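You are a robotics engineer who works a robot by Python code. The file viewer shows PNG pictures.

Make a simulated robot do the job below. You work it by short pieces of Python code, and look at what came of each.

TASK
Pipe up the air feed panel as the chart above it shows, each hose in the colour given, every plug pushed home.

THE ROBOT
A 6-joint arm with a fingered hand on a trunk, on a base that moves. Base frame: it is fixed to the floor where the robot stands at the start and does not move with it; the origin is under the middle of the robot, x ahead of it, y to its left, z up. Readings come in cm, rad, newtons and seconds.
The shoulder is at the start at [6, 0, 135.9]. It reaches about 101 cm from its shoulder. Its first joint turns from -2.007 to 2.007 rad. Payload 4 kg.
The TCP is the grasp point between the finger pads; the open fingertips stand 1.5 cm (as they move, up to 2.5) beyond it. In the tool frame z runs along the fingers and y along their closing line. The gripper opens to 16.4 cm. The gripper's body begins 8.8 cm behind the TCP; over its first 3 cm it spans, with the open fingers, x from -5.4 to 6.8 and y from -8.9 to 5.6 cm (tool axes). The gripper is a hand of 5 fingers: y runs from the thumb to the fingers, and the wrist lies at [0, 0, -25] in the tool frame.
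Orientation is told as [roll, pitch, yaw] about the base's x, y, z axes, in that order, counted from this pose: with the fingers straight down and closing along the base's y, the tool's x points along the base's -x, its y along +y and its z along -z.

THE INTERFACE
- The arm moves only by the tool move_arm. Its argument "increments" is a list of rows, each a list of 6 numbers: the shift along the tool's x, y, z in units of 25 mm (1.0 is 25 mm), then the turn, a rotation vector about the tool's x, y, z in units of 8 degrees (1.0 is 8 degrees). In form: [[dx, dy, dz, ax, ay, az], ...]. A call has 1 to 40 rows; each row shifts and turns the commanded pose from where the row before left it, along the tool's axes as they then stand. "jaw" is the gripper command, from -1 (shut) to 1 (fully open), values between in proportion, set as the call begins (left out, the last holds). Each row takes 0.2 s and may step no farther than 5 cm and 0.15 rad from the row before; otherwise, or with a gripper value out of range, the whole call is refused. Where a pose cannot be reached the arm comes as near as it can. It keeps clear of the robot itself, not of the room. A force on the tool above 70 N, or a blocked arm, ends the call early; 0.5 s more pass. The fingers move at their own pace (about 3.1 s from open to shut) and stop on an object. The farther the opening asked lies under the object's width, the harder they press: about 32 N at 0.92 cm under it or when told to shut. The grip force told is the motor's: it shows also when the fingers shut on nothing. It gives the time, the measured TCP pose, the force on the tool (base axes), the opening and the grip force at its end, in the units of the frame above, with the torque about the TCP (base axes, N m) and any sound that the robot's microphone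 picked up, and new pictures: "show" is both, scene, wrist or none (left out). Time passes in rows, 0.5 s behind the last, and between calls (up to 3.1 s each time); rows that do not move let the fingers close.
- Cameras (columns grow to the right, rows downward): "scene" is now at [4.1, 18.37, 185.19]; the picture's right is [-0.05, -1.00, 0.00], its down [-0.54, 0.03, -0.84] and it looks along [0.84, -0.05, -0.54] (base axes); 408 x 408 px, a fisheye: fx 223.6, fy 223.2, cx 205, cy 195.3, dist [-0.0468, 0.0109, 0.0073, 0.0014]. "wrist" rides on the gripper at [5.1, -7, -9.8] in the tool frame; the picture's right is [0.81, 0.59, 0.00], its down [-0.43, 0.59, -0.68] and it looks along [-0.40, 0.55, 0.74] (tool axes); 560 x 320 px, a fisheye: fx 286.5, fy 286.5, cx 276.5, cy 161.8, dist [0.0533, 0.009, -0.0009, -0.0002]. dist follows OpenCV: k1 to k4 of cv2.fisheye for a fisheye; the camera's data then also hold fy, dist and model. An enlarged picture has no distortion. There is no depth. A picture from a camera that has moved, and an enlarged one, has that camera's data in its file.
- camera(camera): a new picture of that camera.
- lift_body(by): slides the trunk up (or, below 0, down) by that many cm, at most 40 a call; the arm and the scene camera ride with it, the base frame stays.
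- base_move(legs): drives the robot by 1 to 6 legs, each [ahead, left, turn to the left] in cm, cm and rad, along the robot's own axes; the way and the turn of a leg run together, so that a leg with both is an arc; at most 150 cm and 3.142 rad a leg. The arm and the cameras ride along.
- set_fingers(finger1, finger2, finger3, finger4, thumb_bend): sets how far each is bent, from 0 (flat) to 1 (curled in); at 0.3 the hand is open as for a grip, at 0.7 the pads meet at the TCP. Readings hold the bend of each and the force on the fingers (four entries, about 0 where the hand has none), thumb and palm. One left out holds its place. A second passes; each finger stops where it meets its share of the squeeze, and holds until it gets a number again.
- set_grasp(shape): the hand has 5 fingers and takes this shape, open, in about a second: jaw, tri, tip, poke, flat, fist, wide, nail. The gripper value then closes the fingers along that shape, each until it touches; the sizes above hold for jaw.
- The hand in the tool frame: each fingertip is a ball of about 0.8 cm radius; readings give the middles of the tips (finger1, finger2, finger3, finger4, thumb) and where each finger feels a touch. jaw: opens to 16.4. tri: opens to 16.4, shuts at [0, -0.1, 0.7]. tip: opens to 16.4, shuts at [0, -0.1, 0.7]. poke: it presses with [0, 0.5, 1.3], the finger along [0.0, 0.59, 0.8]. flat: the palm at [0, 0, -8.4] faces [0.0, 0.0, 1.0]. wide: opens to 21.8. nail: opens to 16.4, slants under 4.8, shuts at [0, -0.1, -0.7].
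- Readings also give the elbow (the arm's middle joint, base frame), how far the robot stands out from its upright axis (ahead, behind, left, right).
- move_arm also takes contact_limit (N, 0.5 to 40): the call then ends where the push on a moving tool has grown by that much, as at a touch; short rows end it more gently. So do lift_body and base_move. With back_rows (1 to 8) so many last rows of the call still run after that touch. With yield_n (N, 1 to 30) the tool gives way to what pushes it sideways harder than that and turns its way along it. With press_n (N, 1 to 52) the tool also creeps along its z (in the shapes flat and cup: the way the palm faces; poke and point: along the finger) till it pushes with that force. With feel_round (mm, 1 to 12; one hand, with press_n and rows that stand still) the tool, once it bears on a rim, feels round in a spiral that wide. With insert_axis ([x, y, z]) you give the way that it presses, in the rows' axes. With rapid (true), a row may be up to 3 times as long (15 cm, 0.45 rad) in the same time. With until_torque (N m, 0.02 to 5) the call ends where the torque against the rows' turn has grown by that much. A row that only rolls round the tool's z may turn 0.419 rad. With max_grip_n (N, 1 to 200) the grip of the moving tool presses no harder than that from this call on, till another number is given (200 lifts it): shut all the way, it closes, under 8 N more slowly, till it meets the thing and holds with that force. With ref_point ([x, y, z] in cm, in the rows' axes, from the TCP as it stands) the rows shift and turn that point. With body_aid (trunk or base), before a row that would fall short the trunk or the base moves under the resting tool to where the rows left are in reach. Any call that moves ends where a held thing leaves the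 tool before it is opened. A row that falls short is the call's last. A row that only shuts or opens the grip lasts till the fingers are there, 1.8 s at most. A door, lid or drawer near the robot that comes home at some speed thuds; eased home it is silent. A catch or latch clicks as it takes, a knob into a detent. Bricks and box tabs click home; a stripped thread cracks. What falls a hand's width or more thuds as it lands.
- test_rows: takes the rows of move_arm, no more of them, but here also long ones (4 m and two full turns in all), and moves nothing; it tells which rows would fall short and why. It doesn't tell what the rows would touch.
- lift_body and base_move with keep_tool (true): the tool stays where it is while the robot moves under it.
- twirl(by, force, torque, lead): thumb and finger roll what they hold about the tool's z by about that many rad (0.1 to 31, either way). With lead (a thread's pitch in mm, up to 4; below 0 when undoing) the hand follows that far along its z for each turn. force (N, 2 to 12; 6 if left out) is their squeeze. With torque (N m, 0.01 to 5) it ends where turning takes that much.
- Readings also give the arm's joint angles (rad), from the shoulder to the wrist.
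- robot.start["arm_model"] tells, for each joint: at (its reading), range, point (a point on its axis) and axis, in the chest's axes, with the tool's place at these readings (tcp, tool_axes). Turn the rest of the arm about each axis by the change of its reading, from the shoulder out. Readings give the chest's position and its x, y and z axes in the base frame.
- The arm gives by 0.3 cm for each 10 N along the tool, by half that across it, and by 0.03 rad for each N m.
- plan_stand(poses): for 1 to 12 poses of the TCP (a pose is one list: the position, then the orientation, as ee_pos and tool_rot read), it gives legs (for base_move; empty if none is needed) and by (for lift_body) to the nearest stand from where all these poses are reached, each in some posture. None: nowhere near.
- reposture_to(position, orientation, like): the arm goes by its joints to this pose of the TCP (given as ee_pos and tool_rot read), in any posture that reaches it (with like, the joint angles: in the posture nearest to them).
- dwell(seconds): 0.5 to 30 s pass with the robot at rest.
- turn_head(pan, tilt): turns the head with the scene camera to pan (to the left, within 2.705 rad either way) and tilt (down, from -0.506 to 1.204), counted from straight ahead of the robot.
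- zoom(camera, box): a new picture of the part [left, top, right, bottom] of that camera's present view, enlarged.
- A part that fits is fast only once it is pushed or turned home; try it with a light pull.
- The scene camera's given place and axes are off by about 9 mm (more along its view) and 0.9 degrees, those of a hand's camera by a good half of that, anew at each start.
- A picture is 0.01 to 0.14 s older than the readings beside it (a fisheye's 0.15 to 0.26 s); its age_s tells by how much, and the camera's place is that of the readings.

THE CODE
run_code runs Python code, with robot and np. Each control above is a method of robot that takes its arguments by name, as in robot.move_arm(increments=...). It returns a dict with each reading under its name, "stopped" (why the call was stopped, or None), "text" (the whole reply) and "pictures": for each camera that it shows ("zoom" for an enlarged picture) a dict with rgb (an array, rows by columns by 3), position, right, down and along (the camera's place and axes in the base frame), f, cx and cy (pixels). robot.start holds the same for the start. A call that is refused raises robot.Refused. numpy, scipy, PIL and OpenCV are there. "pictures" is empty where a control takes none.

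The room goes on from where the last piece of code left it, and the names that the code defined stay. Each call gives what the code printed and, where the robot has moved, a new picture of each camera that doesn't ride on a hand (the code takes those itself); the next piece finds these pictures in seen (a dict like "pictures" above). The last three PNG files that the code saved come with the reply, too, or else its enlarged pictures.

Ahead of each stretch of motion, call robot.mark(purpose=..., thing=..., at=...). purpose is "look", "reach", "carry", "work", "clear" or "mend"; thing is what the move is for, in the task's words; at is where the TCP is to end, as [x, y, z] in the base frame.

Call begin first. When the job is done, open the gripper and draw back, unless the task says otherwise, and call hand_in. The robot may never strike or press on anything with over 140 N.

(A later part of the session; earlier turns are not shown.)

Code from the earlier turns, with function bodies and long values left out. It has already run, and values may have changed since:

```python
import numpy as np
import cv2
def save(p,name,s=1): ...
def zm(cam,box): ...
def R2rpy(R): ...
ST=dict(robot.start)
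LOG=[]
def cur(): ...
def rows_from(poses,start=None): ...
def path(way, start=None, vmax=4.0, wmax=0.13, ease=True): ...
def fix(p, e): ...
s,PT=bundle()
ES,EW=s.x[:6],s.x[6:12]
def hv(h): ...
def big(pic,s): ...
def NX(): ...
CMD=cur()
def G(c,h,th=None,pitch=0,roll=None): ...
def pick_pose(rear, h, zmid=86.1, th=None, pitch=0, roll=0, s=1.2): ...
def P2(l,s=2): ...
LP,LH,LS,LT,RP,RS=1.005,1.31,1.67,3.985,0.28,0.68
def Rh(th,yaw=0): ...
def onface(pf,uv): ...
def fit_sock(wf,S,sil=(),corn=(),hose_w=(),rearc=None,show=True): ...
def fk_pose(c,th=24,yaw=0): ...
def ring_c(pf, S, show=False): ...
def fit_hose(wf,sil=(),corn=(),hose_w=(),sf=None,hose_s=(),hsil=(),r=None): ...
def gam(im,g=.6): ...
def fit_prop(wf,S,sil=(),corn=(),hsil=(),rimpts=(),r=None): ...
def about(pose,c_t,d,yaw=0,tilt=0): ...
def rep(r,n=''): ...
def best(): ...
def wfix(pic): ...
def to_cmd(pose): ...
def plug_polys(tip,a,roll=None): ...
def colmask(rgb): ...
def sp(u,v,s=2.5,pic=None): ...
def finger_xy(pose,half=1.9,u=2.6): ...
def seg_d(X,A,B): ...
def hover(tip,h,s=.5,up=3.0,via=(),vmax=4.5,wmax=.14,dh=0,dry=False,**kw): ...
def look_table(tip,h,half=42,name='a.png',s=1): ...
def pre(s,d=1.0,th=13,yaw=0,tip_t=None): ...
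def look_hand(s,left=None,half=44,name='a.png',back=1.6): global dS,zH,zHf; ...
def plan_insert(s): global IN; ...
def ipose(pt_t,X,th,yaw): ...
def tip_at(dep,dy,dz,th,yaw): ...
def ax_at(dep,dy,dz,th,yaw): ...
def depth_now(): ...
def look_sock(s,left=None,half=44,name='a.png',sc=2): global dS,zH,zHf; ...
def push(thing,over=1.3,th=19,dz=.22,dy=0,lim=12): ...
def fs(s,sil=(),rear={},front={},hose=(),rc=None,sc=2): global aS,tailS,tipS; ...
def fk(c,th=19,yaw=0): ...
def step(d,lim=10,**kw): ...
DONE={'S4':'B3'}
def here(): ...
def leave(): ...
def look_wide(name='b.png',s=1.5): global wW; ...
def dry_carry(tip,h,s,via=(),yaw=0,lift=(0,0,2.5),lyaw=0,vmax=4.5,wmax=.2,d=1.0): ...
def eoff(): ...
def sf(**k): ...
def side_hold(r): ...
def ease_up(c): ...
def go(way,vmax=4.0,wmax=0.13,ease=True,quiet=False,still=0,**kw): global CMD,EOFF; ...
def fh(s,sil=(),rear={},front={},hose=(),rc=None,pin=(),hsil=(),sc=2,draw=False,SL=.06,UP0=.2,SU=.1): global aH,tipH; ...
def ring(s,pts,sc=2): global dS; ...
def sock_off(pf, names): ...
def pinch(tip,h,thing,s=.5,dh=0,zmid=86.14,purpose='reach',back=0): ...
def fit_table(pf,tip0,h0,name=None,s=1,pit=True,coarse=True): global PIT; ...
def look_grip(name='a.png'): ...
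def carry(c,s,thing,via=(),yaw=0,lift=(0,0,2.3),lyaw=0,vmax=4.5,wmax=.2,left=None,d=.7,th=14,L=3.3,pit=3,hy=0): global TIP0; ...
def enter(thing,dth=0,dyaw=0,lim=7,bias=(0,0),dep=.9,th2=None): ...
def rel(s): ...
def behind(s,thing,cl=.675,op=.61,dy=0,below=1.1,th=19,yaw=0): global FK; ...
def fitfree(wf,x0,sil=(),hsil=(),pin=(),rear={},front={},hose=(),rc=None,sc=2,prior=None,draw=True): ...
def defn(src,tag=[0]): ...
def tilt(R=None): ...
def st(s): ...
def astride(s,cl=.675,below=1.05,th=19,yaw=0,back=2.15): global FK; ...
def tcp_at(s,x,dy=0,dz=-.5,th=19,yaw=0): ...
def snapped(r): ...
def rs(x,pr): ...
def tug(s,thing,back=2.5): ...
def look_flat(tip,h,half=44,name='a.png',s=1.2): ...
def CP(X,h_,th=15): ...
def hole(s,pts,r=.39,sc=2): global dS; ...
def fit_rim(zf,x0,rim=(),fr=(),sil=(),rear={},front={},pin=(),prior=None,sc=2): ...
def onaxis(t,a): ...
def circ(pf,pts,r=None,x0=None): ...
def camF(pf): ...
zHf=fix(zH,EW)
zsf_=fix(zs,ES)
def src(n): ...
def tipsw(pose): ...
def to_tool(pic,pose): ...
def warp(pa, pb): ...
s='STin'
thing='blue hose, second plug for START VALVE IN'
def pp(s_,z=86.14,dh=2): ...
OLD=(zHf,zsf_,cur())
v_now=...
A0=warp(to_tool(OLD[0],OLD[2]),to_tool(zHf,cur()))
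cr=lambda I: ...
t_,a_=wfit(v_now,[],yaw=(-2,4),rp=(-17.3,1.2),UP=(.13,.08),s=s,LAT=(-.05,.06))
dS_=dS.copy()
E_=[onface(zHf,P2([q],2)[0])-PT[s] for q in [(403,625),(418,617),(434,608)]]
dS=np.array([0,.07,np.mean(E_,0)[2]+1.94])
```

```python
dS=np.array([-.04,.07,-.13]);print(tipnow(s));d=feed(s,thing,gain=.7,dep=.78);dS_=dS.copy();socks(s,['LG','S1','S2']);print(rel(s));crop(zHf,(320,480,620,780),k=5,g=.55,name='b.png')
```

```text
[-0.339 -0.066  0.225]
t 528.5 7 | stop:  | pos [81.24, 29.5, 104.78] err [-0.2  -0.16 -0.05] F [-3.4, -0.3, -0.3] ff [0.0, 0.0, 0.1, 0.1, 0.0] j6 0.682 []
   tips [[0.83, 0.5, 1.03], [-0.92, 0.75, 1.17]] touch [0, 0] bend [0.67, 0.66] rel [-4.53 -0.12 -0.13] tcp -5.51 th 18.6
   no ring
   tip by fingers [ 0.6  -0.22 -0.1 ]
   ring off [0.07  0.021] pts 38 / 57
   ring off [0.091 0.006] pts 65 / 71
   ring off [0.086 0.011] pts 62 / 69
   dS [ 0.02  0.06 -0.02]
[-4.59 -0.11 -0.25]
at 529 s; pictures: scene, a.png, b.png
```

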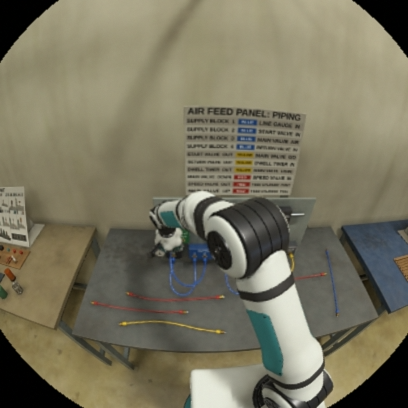

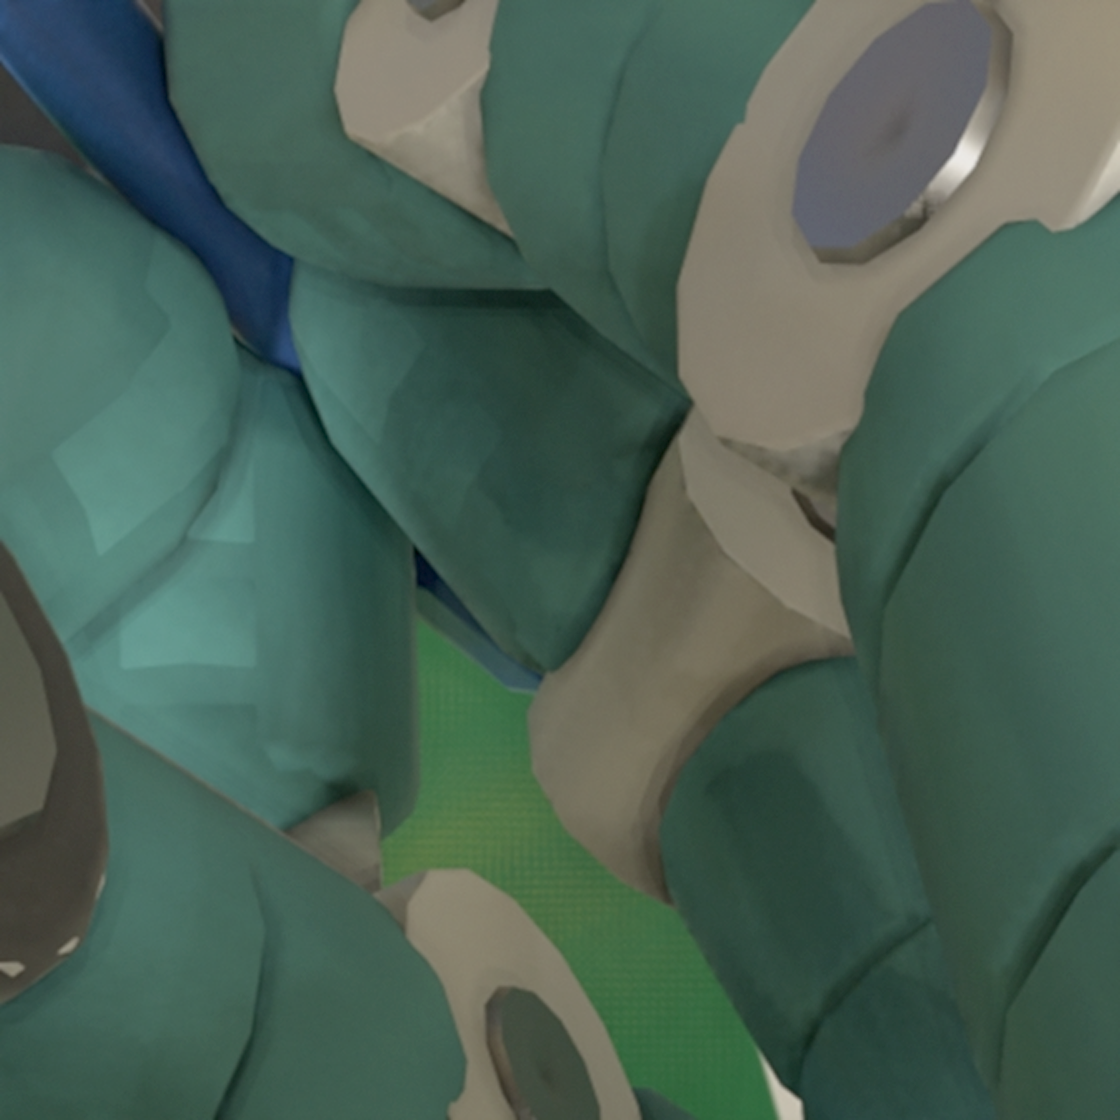

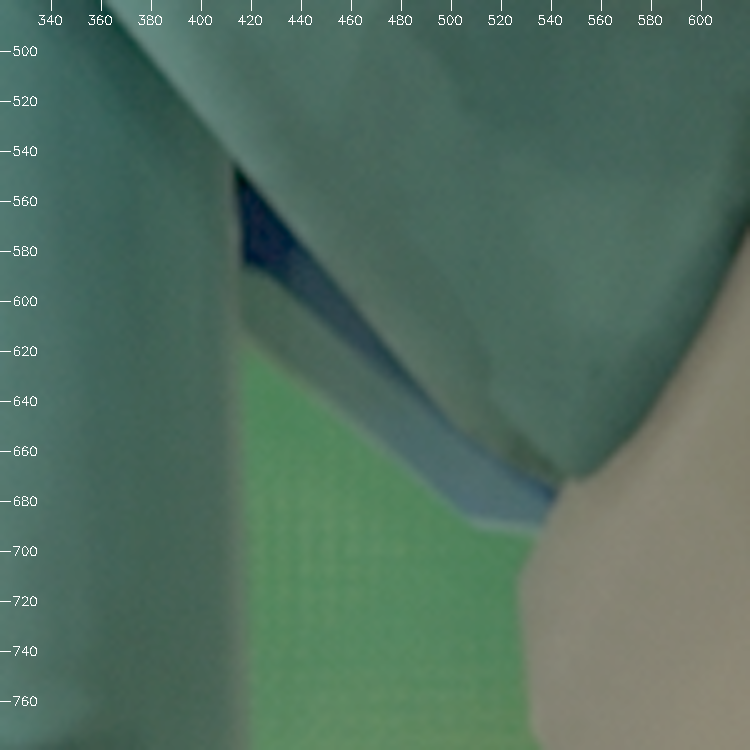

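```python
ok=hhome(s,thing,z=.22,fw=1.6);hlook(s)
```

```text
{'table': (18.54, 'f1', 0), 'panel': (4.71, 'f3', 0), 'blocks': (1.31, 'f3', 0), 'barrel': (18.61, 'body', 0)}
t 530.2 6 | stop:  | pos [82.62, 29.75, 105.2] err [-0.42 -0.1  -0.1 ] F [-11.7, -0.6, -0.3] ff [0.0, 0.1, 5.2, 0.0, 0.1] j6 0.723 ['heard: snap']
   tips [[0.82, 0.3, 0.95], [-0.71, 0.31, 0.92]] touch [None, [-0.65, 0.75, 1.21]] bend [0.69, 0.68] rel [-3.57  0.24  0.22] tcp -4.13 th 18.3
   snapped True
   ring off [0.11  0.129] pts 7 / 7
at 530 s; pictures: scene, a.png
```

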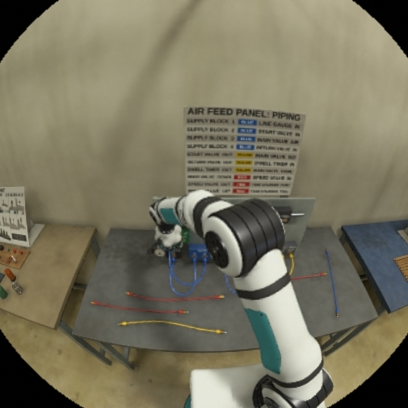

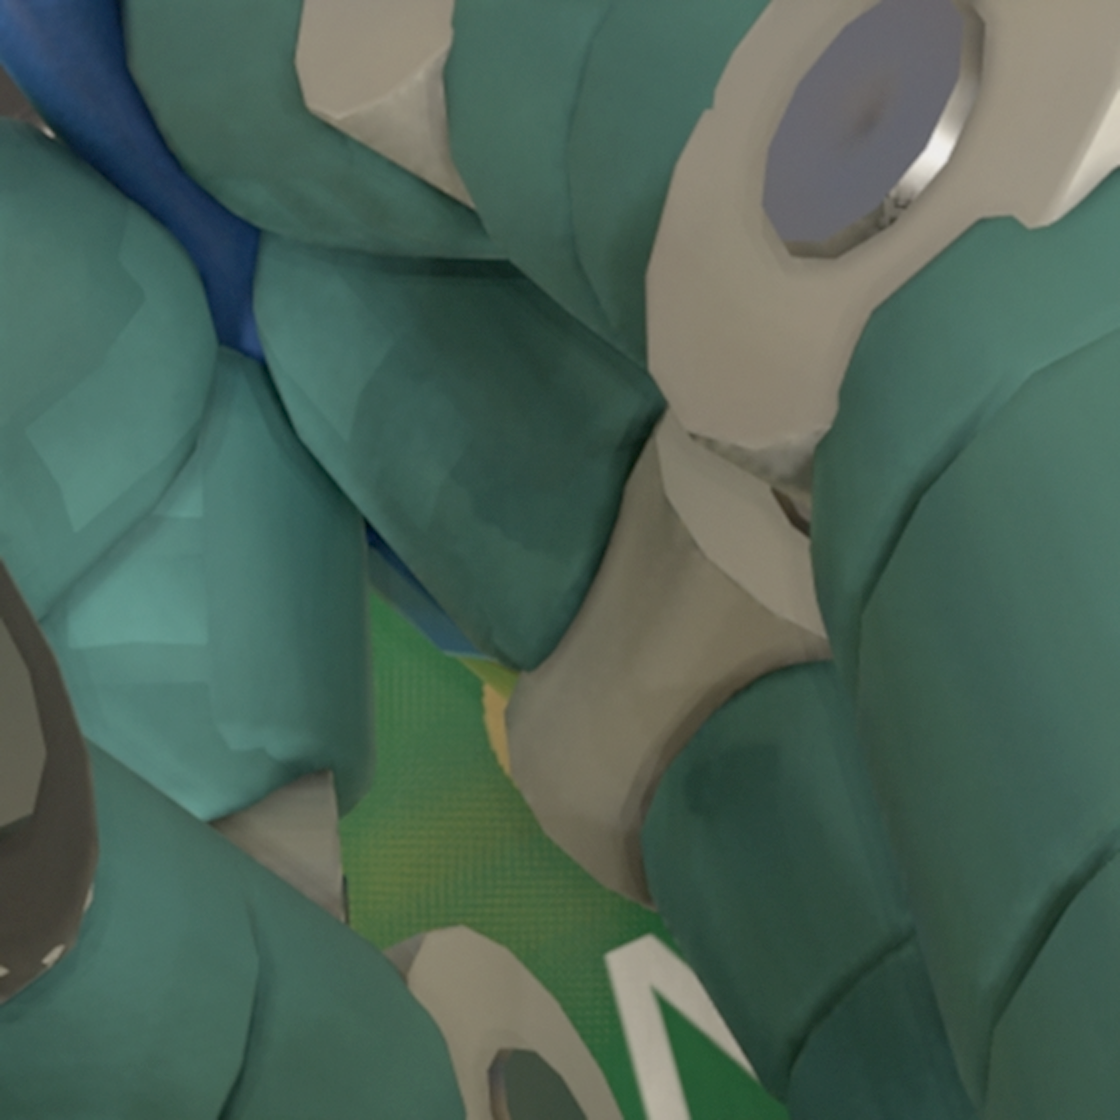

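```python
Fx=hout(s,thing,to=-5.45,side=0.);print(Fx)
zs=zm('scene',[215,215,365,345]);zsf=fix(zs,ES);save(gam(big(zs,2.5),.8),'b.png')
```

```text
t 531.2 3 | stop:  | pos [81.33, 29.78, 105.37] err [ 0.02 -0.11  0.07] F [4.5, -1.7, -0.6] ff [0.0, 0.0, 0.0, 0.0, 0.1] j6 0.691 []
   tips [[0.85, 0.68, 0.99], [-0.78, 0.85, 1.07]] touch [0, 0] bend [0.66, 0.65] rel [-4.36  0.2   0.31] tcp -5.42 th 18.9
t 532.5 fingers | stop:  | pos [81.15, 29.91, 105.36] err [-0.16  0.02  0.06] F [0.5, -0.8, -0.1] ff [0.0, 0.1, 0.0, 0.1, 0.0] j6 0.693 []
   ring off [0.142 0.056] pts 42 / 46
4.5
at 532 s; pictures: scene, a.png, b.png
```

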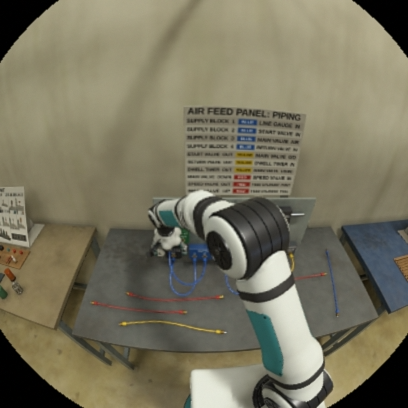

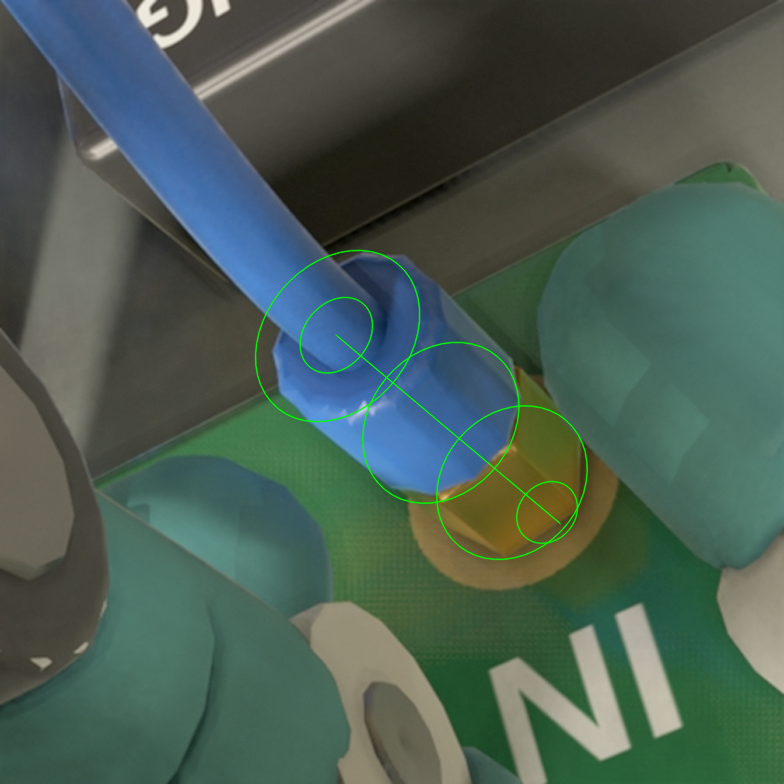

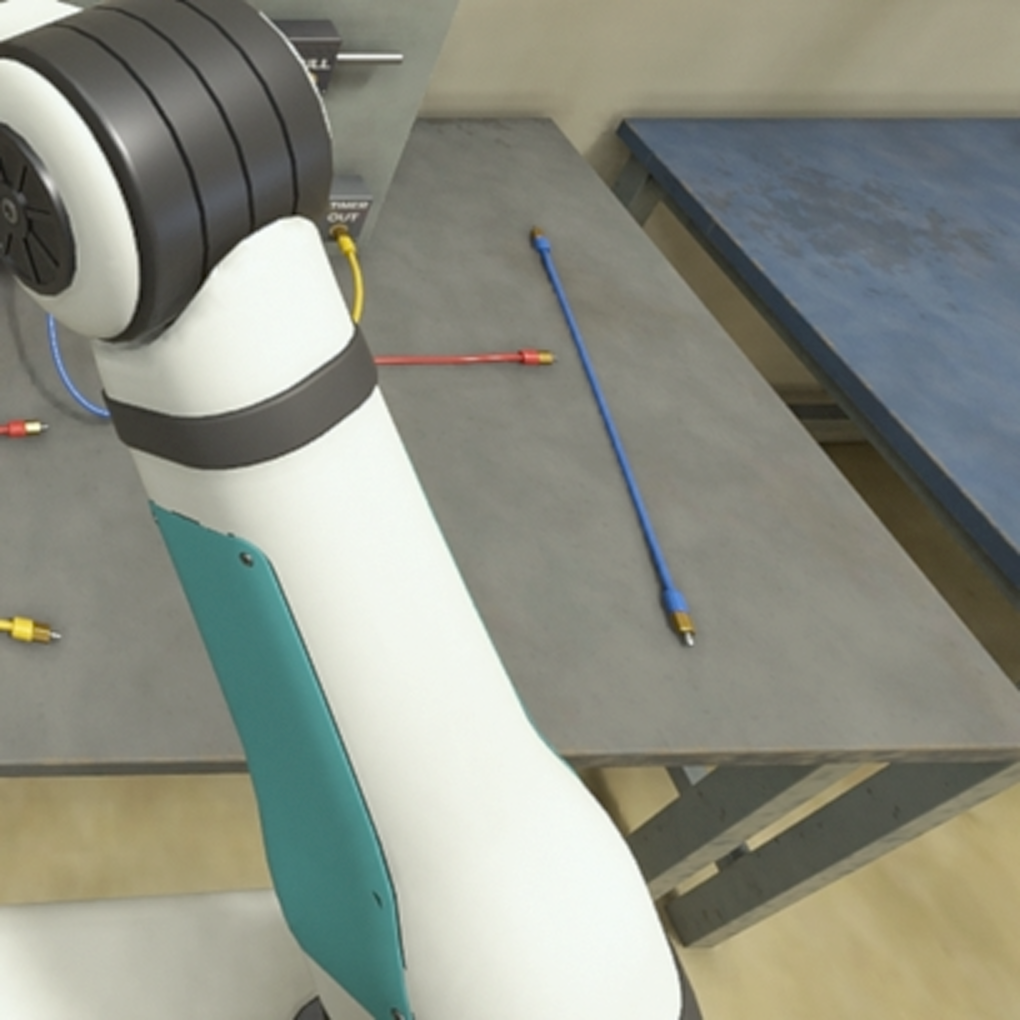

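```python
DONE['STin']='B1'
tN,hN=loc((690,644),(671,590));tF,hF=loc((533,227),(545,251))
for t_,h_ in((tN,hN),(tF,hF)):
    P=pick_pose(t_-LT*hv(h_),h_,zmid=86.14,s=-.7)
    print(np.round(P[0],1),robot.plan_stand(poses=[list(P[0])+list(R2rpy(P[1]))])['text'][:200])
p,R=here()
P=pick_pose(tF-LT*hv(hF),hF,zmid=86.14,s=-.7)
ps=path([(p+[-3,0,4],R),G([68,5,112],0,15),G([72,-35,108],-10,12),G([85,-51,93],-14,12),P],CMD,4.5,.14)
print(len(ps),robot.test_rows(increments=rows_from(ps,CMD))['text'][:900])
print(robot.start['arm_model'])
```

```text
table plug [ 49.02 -42.02  85.75] h 163.8 pitch 0.0 fill 0.90
   table plug [ 92.13 -54.18  85.75] h -15.5 pitch 0.0 fill 0.89
[ 55.4 -43.9  86.5] legs: []
by: 0.0
[ 85.7 -52.4  86.5] legs: [[15.0, -15.0, 0.0]]
by: 0.0
26 would fall short: row 24, 25, 26 (row 24: the arm is stretched; short by 0.6 cm and 0.0 rad; no clear posture reaches the last pose from here; it does with the base 7.1 cm ahead and -7.1 to the left; it does with the tool turned by [-0.14, -0.506, 0.0] rad about the base axes; with body_aid the robot looks for a place from which the rows are in reach)
fingertips at the last pose, as now bent (base frame): [[85.6, -45.3, 84.6], [88.9, -51.3, 86.0], [87.9, -55.3, 85.9], [82.3, -58.1, 84.4], [87.4, -53.0, 90.8]]
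{'at': [-0.82467, 0.11868, 0.0, 1.61286, 0.0007, 1.40935, -0.74648], 'range': [[-1.95477, 1.95477], [-0.31416, 2.70526], [0.0, 0.0], [0.03491, 2.56563], [-2.86234, 2.86234], [-1.41372, 1.41372], [-3.00197, 3.00197]], 'point': [[5.92, -0.24, -9.96], [5.91, -0.26, 0.04], [6.76, 0.64, 10.55], [11.35, 5.58, 34.62], [20.44, 15.41, 36.42], [38.86, 35.35, 32.07], [38.87, 35.37, 25.07]], 'axis': [[0.0007, 0.0019, -1.0], [-0.7343, 0.6788, 0.0008], [0.0, 0.0, 0.0], [-0.7343, 0.6788, 0.0008], [0.6702, 0.7251, -0.1582], [-0.7342, 0.6789, 0.0015], [0.0007, 0.0029, -1.0]], 'slides': [False, False, False, False, False, False, False], 'tcp': [38.88, 35.42, 7.07], 'tool_axes': [[-1.0, -0.0003, -0.0007], [-0.0003, 1.0, 0.0029], [0.0007, 0.0029, -1.0]]}
at 532 s; pictures: scene, b.png
```

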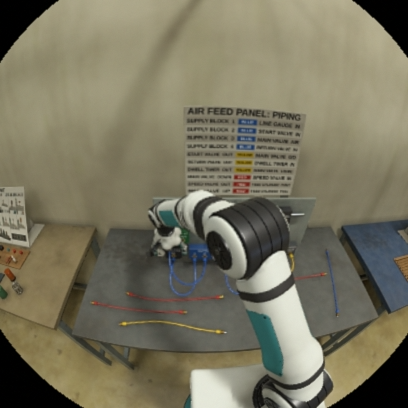

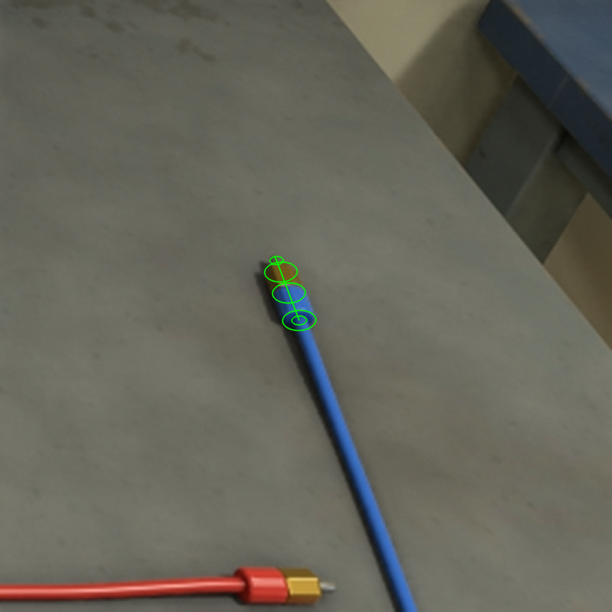

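```python
s='S3';thing='blue hose, first plug for SUPPLY BLOCK 3'
tip,h=tN,hN-360
p,R=here()
via=[(p+[-1.5,0,3.6],R),G([68,20,110],-25,15),G([57,-12,105],-105,12),G([54,-38,94],-180,12)]
approach(tip,h,thing,via,dry=True)
P=pick_pose(tip-LT*hv(h),h,zmid=86.14,s=-.7)
W=[G([53.5,-43.6,100],-195,12),G([53.5,-43.6,112],-188,14),G([53.5,-36,117],-155,15),G([57,-24,117],-100,16),G([62,-12,116],-30,17),G([70,3,106],-3,18),G([75.5,10,97],0,18)]
ps=path(via+[P]+W,CMD,12,.4);print(len(ps),robot.test_rows(increments=rows_from(ps,CMD))['text'][:500])
```

```text
26 rows {'table': (2.36, 'f2', 25), 'panel': (5.11, 'f3', 0), 'blocks': (1.71, 'f3', 0), 'barrel': (15.66, 'cam', 17)}
every row is in reach
fingertips at the last pose, as now bent (base frame): [[55.4, -51.0, 86.7], [52.0, -45.1, 88.1], [52.9, -41.1, 88.0], [58.5, -38.1, 86.5], [53.5, -43.4, 92.9]]
23 every row is in reach
fingertips at the last pose, as now bent (base frame): [[71.7, 16.8, 95.2], [76.3, 11.9, 97.1], [76.4, 7.8, 97.0], [71.9, 3.6, 95.0], [74.8, 9.9, 101.8]]
at 532 s; pictures: scene
```

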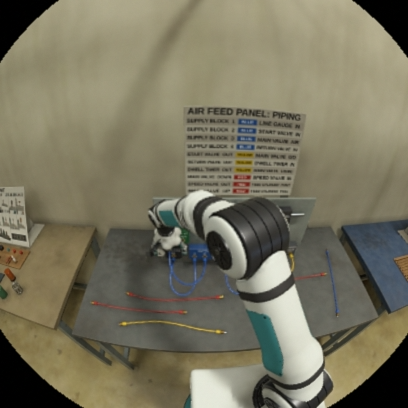

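```python
c,tip,h=approach(tip,h,thing,via,ws=.3)
```

```text
26 rows {'table': (2.36, 'f2', 25), 'panel': (5.11, 'f3', 0), 'blocks': (1.71, 'f3', 0), 'barrel': (15.66, 'cam', 17)}
t 539.0 28 | stop:  | pos [55.69, -43.66, 88.37] err [ 0.18  0.12 -0.16] F [-0.1, 0.4, -0.5] ff [0.0, 0.0, 0.0, 0.0, 0.0] j6 0.899 []
   table plug [ 48.7  -41.82  85.75] h -196.7 pitch -0.2 fill 0.91
   table plug [ 48.68 -41.84  85.75] h -196.2 pitch 0.0 fill 0.91
t 540.0 5 | stop:  | pos [55.23, -43.98, 86.4] err [-0.13 -0.15 -0.12] F [-0.2, 0.1, 0.5] ff [0.1, 0.0, 0.1, 0.0, 0.1] j6 0.867 []
   table plug [ 48.73 -42.26  85.75] h -196.2 pitch 0.0 fill 0.89
   along/lat [0.07 0.09] centre [ 53.32 -43.5   86.06]
   dz 0.06
t 541.3 fingers | stop:  | pos [55.05, -43.92, 86.66] err [-0.31 -0.09  0.14] F [-2.9, 1.9, 8.4] ff [0.0, 2.1, 5.5, 0.0, 0.0] j6 0.878 []
   tips [[0.85, 0.99, 1.01], [-0.9, 0.96, 1.01]] pinch z 85.88
at 541 s; pictures: scene, a.png, b.png, c.png
```

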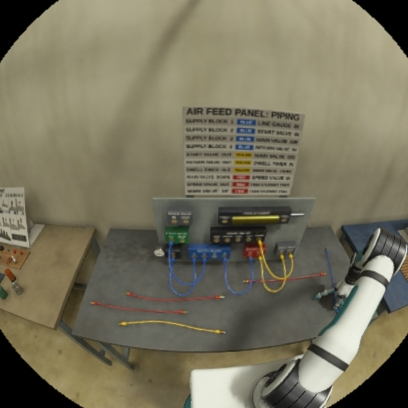

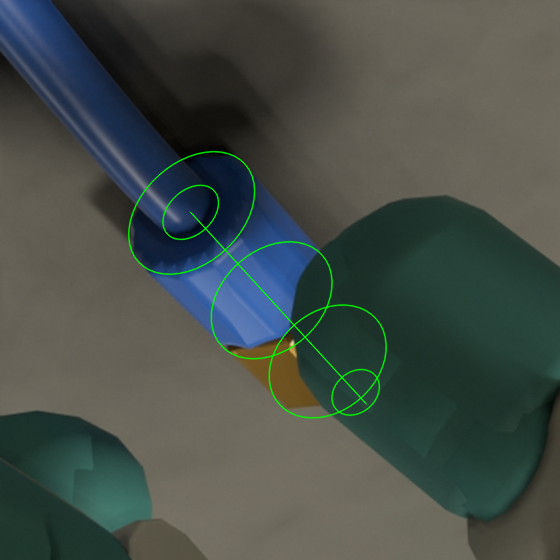

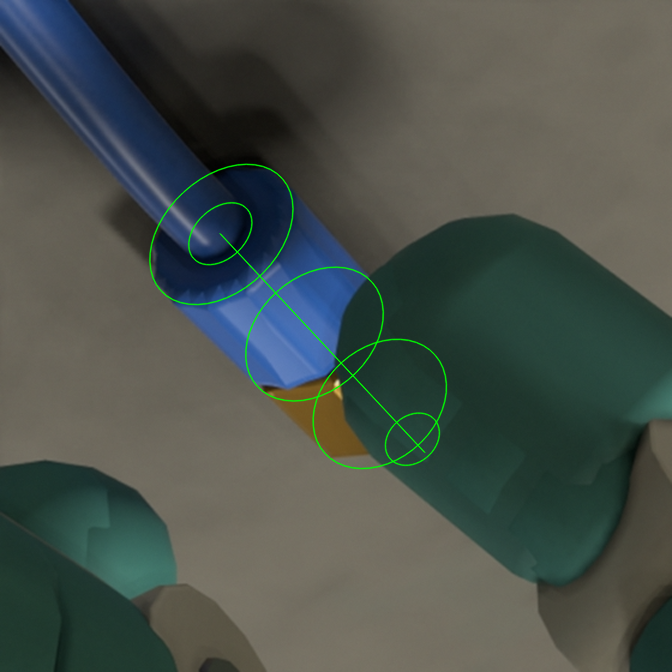

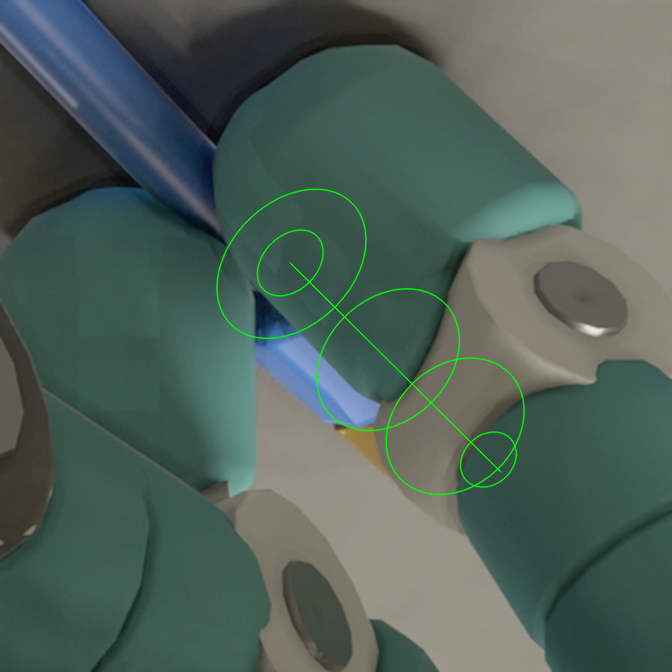

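```python
if lift1(s,thing,(0,0,3.2),0): sides()
else: glook()
```

```text
t 542.3 6 | stop: stopped in row 3: the held thing left the tool; the commanded pose is  | pos [55.2, -43.87, 87.05] err [0. 0. 0.] F [0.4, -0.6, 0.6] ff [0.1, 0.0, 0.1, 0.0, 0.1] j6 0.876 []
t 543.3 5 | stop:  | pos [55.33, -43.9, 89.8] err [-0.03 -0.07  0.08] F [0.4, -0.2, -0.3] ff [0.0, 0.0, 0.0, 0.1, 0.0] j6 0.911 []
   tips [[11.13, -3.63, -0.98], [0.86, 0.52, 0.88], [-0.9, 0.52, 0.91], [-11.11, -3.69, -0.98]]
t 544.6 fingers | stop:  | pos [55.31, -43.79, 89.74] err [-0.05  0.04  0.02] F [0.3, -0.9, -0.9] ff [0.1, 0.0, 0.0, 0.0, 0.0] j6 0.911 []
    [0.67, 0.67, 0.67, 0.7, 1.0] [[1.01, -0.54, 0.74], [0.81, 0.74, 1.06], [-0.88, 0.68, 1.02], [-0.72, -0.5, 0.64]] [0.0, 0.0, 0.1, 0.0, 0.0, 0.0]
at 547 s; pictures: scene, a.png, b.png
```

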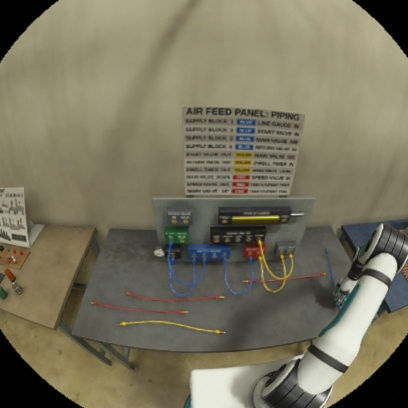

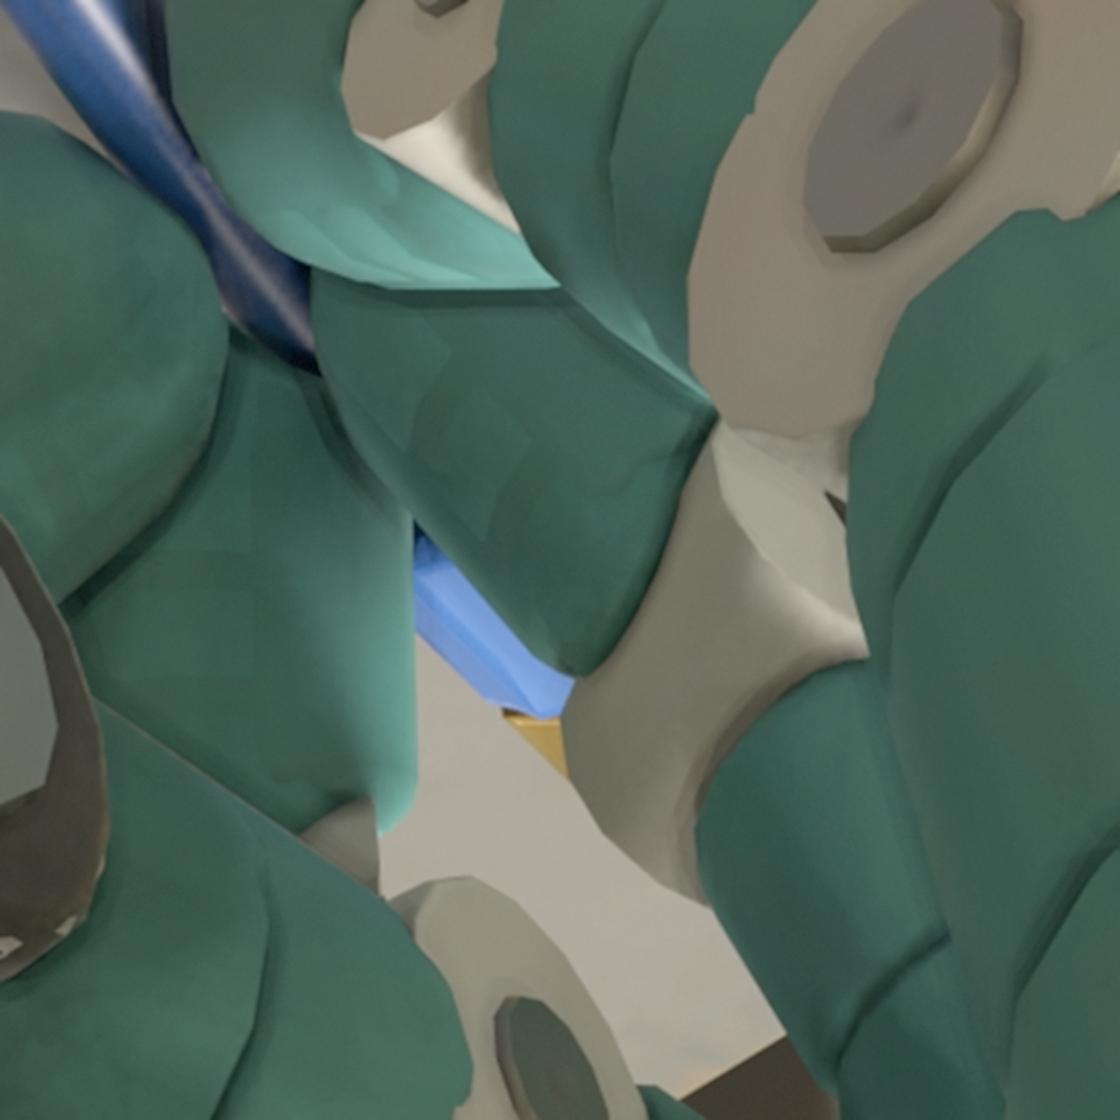

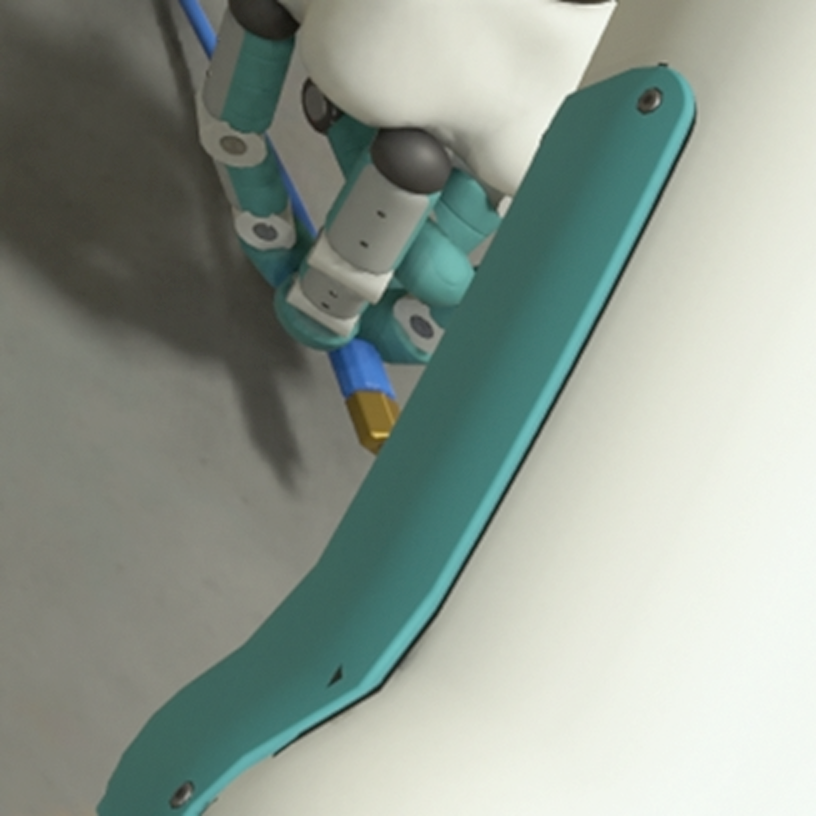

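```python
v_sc=dict(pic=zsf_,sg=.04,shift=1,hsil=[(347,403),(355,425),(362,444),(397,404)],sil=[(330,358),(337,378),(344,395),(376,349),(385,370),(392,390)],fr=[(355,393),(372,391),(386,395)],hose=[(190,8),(208,42),(284,175),(303,220)])
v_now=dict(sil=[(417,633),(452,668),(487,701)],rim=[(417,572),(435,564)],fr=[(505,709),(530,716),(555,718)],hsil=[(505,717),(535,747),(565,777)],hose=[(85,40),(150,135),(220,230),(270,300)])
t_,a_=wfit(v_now,[v_sc],yaw=(-2,4),rp=(-19,5),UP=(.25,.15),draw=True);OLD=(zHf,zsf_,cur());setgrip(t_,a_)
W=[to_cmd(w) for w in [G([53.5,-43.7,100],-195,12),G([53.5,-43.5,111],-188,14),G([53.5,-38,116.5],-160,15)]]
ps=path2(W,CMD,3.2,.12,vz=1.8);print(len(ps))
robot.mark(purpose='carry',thing=thing,at=[float(x) for x in PT[s]-6*NX()])
r=run(ps,0);print(ST['fingertips'][:4])
zs=zm('scene',[235,215,385,365]);zsf=fix(zs,ES);save(gam(big(zs,2),.8),'a.png')
```

```text
tip [ 49.59 -42.1   88.62] head 164.1 (in hand -3.1) pitch 0.2 L 5.05 lat -0.07 up 0.30 rms 0.72 sd [0.04 0.05 0.05 0.48 0.67] k [ 0.042 -0.033  0.009 -0.     0.037  0.    -0.001] shift [0.02 0.02 0.   0.  ]
   tip in tool [-0.24  5.59  2.36] rel pitch -12.0 
14
t 549.9 14 | stop:  | pos [55.43, -37.05, 116.75] err [0.03 0.26 0.06] F [-0.7, -0.3, 0.1] ff [0.0, 0.1, 0.0, 0.0, 0.0] j6 1.255 []
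[[1.01, -0.54, 0.74], [0.81, 0.74, 1.06], [-0.88, 0.68, 1.02], [-0.74, -0.43, 0.59]]
at 550 s; pictures: scene, b.png, c.png, a.png
```

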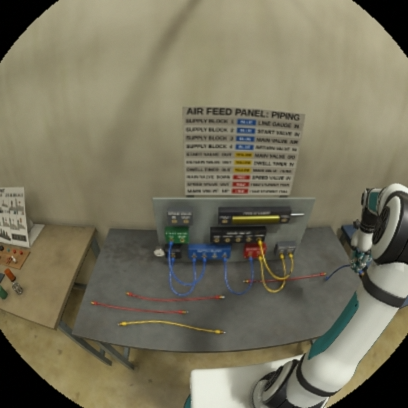

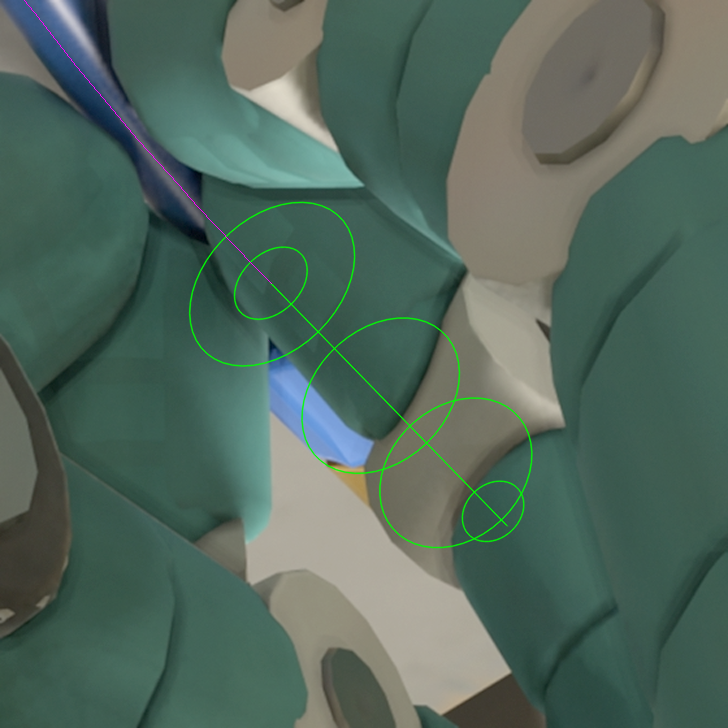

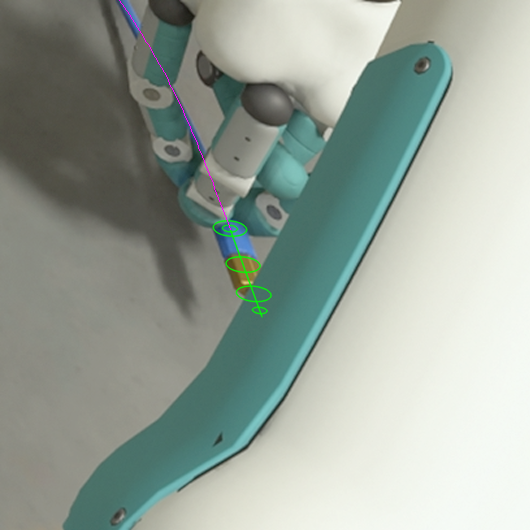

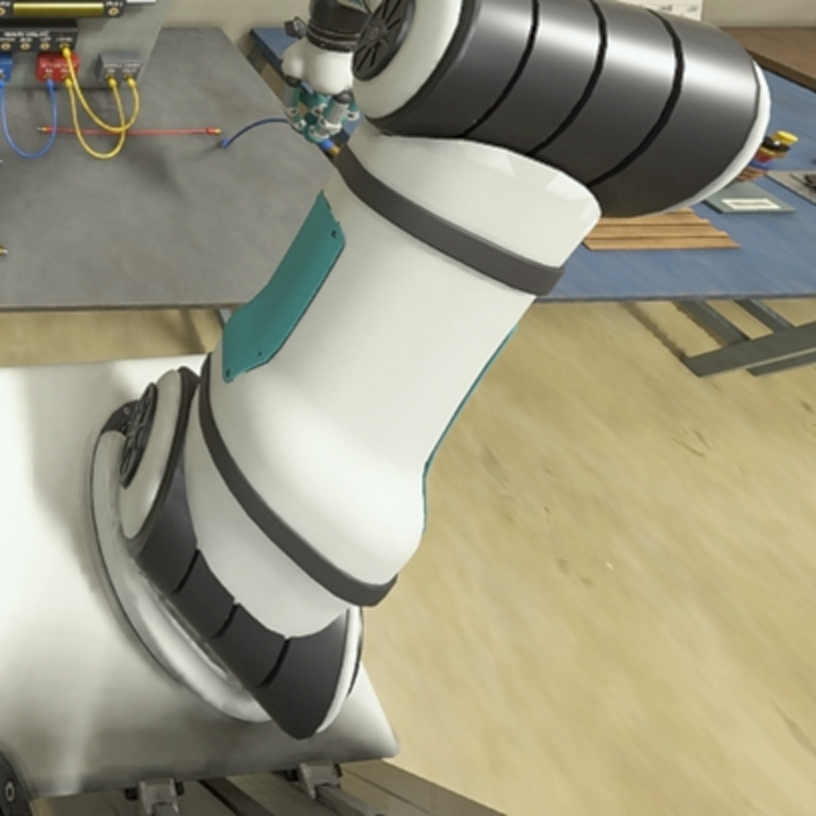

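```python
glook()
```

```text
at 550 s; pictures: a.png, b.png
```

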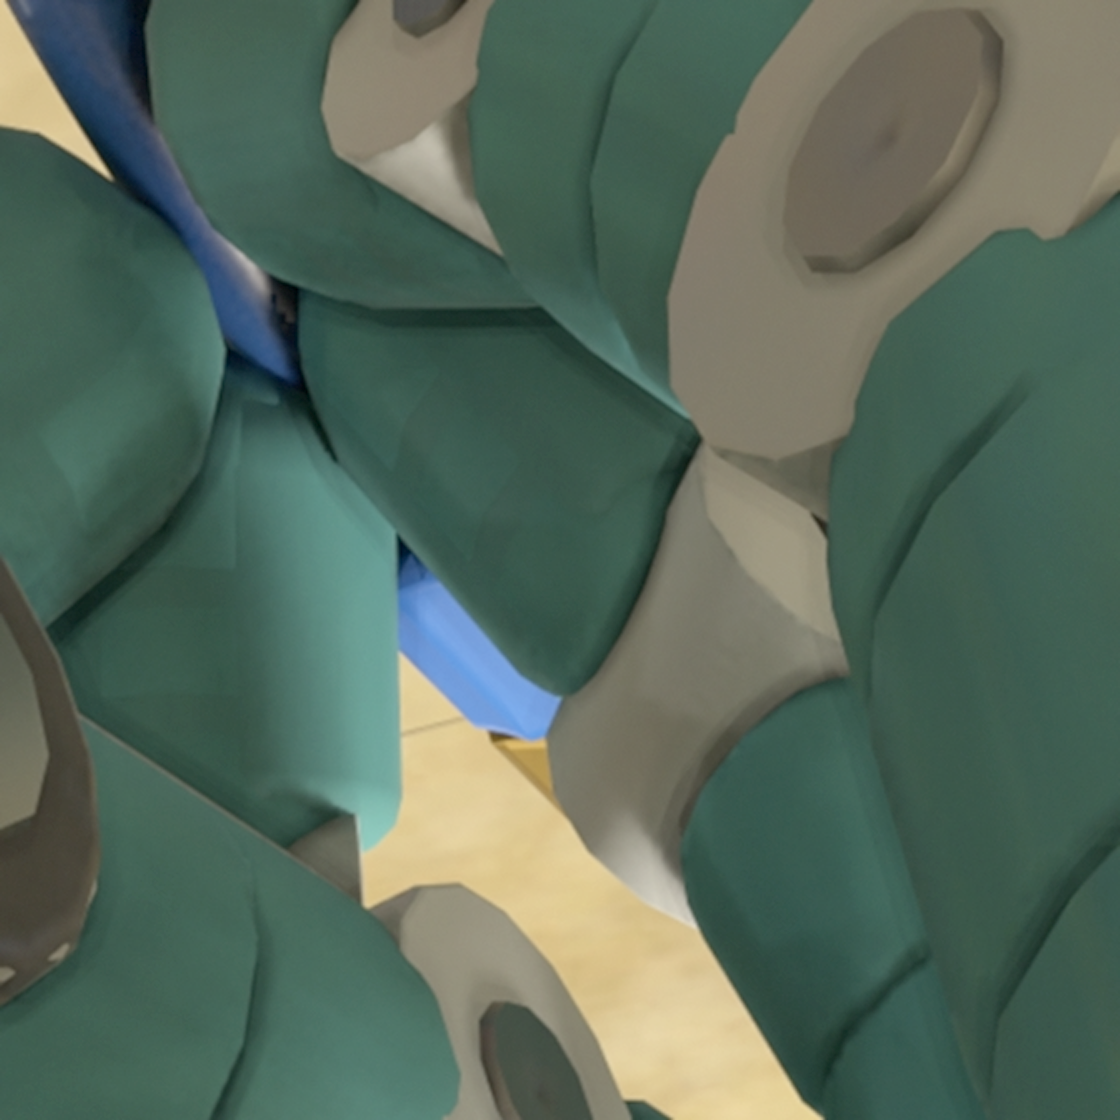

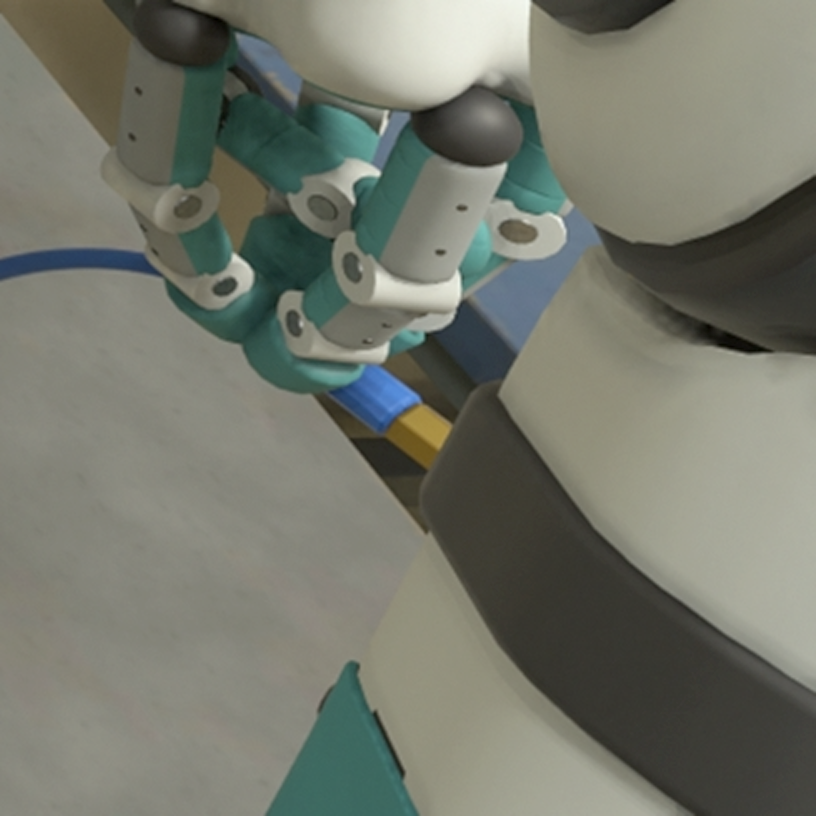

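```python
v_sc=dict(pic=zsf_,sg=.04,shift=1,hsil=[(390,440),(408,453),(425,467),(425,405),(450,422)],sil=[(335,397),(357,414),(378,430),(378,368),(398,382),(417,396)],fr=[(386,428),(398,414),(416,404)])
v_now=dict(sil=[(402,654),(437,689),(471,722)],rim=[(401,592),(419,585)],fr=[(492,731),(515,738),(540,739)],hsil=[(492,741),(525,774),(556,806)],hose=[(80,50),(140,150),(210,255),(255,320)])
t_,a_=wfit(v_now,[v_sc],yaw=(-2,4),rp=(-17,6),UP=(.25,.15),draw=True);OLD=(zHf,zsf_,cur());setgrip(t_,a_)
via=[to_cmd(w) for w in [G([57,-25,117],-100,15),G([62,-13,116],-30,15),G([70,3,106],-3,14),G([75,10,97],0,14)]]
hcarry(s,thing,via,th=14,yaw=2,d=.9,dry=True,vmax=3,wmax=.12)
```

```text
tip [ 49.59 -38.8  115.98] head -162.0 (in hand -3.4) pitch 3.8 L 5.13 lat 0.01 up 0.31 rms 1.10 sd [0.06 0.03 0.05 0.66 0.71] k [ 0.044 -0.048 -0.002 -0.     0.02   0.001  0.   ] shift [ 0.06 -0.03  0.    0.  ]
   tip in tool [-0.36  5.68  2.3 ] rel pitch -11.0 
35 rows th 14.0 yaw 2.0 {'table': (7.77, 'f1', 34), 'panel': (7.05, 'f3', 34), 'blocks': (3.65, 'f3', 34), 'barrel': (7.47, 'wrist', 34)}
every row is in reach
at 550 s; pictures: scene, b.png, c.png
```

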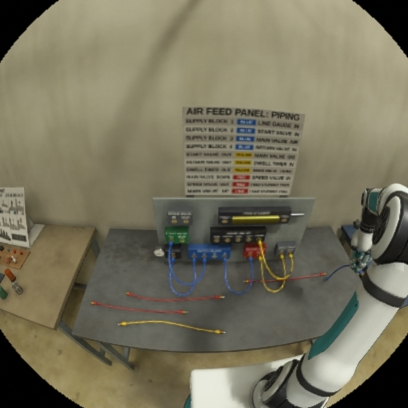

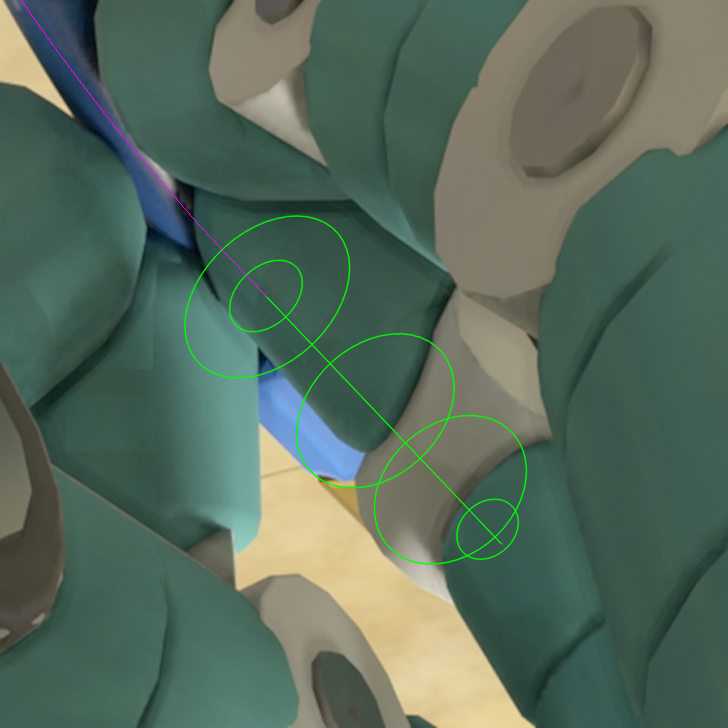

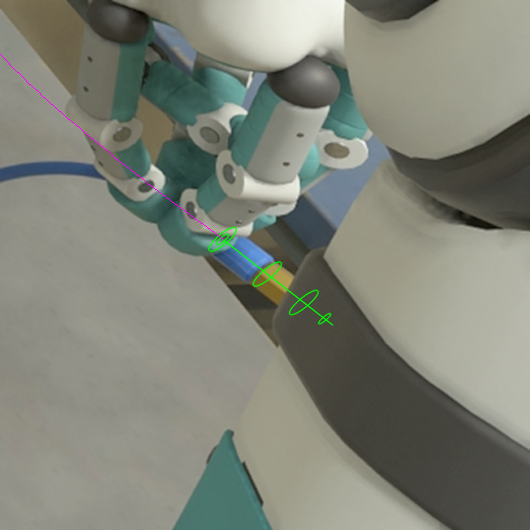

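```python
ps=path2(via[:2],CMD,3.0,.12,vz=1.7);print(len(ps))
r=run(ps,0);print(ST['fingertips'][:4])
zs=zm('scene',[195,225,345,375]);zsf=fix(zs,ES);save(gam(big(zs,2),.8),'a.png')
w=robot.camera(camera='wrist')['pictures']['wrist'];save(gam(big(w,1.6),.8),'b.png')
```

```text
20
t 554.4 20 | stop:  | pos [60.2, -11.86, 116.23] err [-0.1   0.23  0.04] F [-0.3, 1.0, -0.2] ff [0.1, 0.1, 0.0, 0.1, 0.0] j6 0.766 []
[[0.91, -0.49, 0.75], [0.71, 0.72, 1.02], [-0.71, 0.83, 0.91], [-0.53, -0.54, 0.69]]
at 554 s; pictures: scene, a.png, b.png
```

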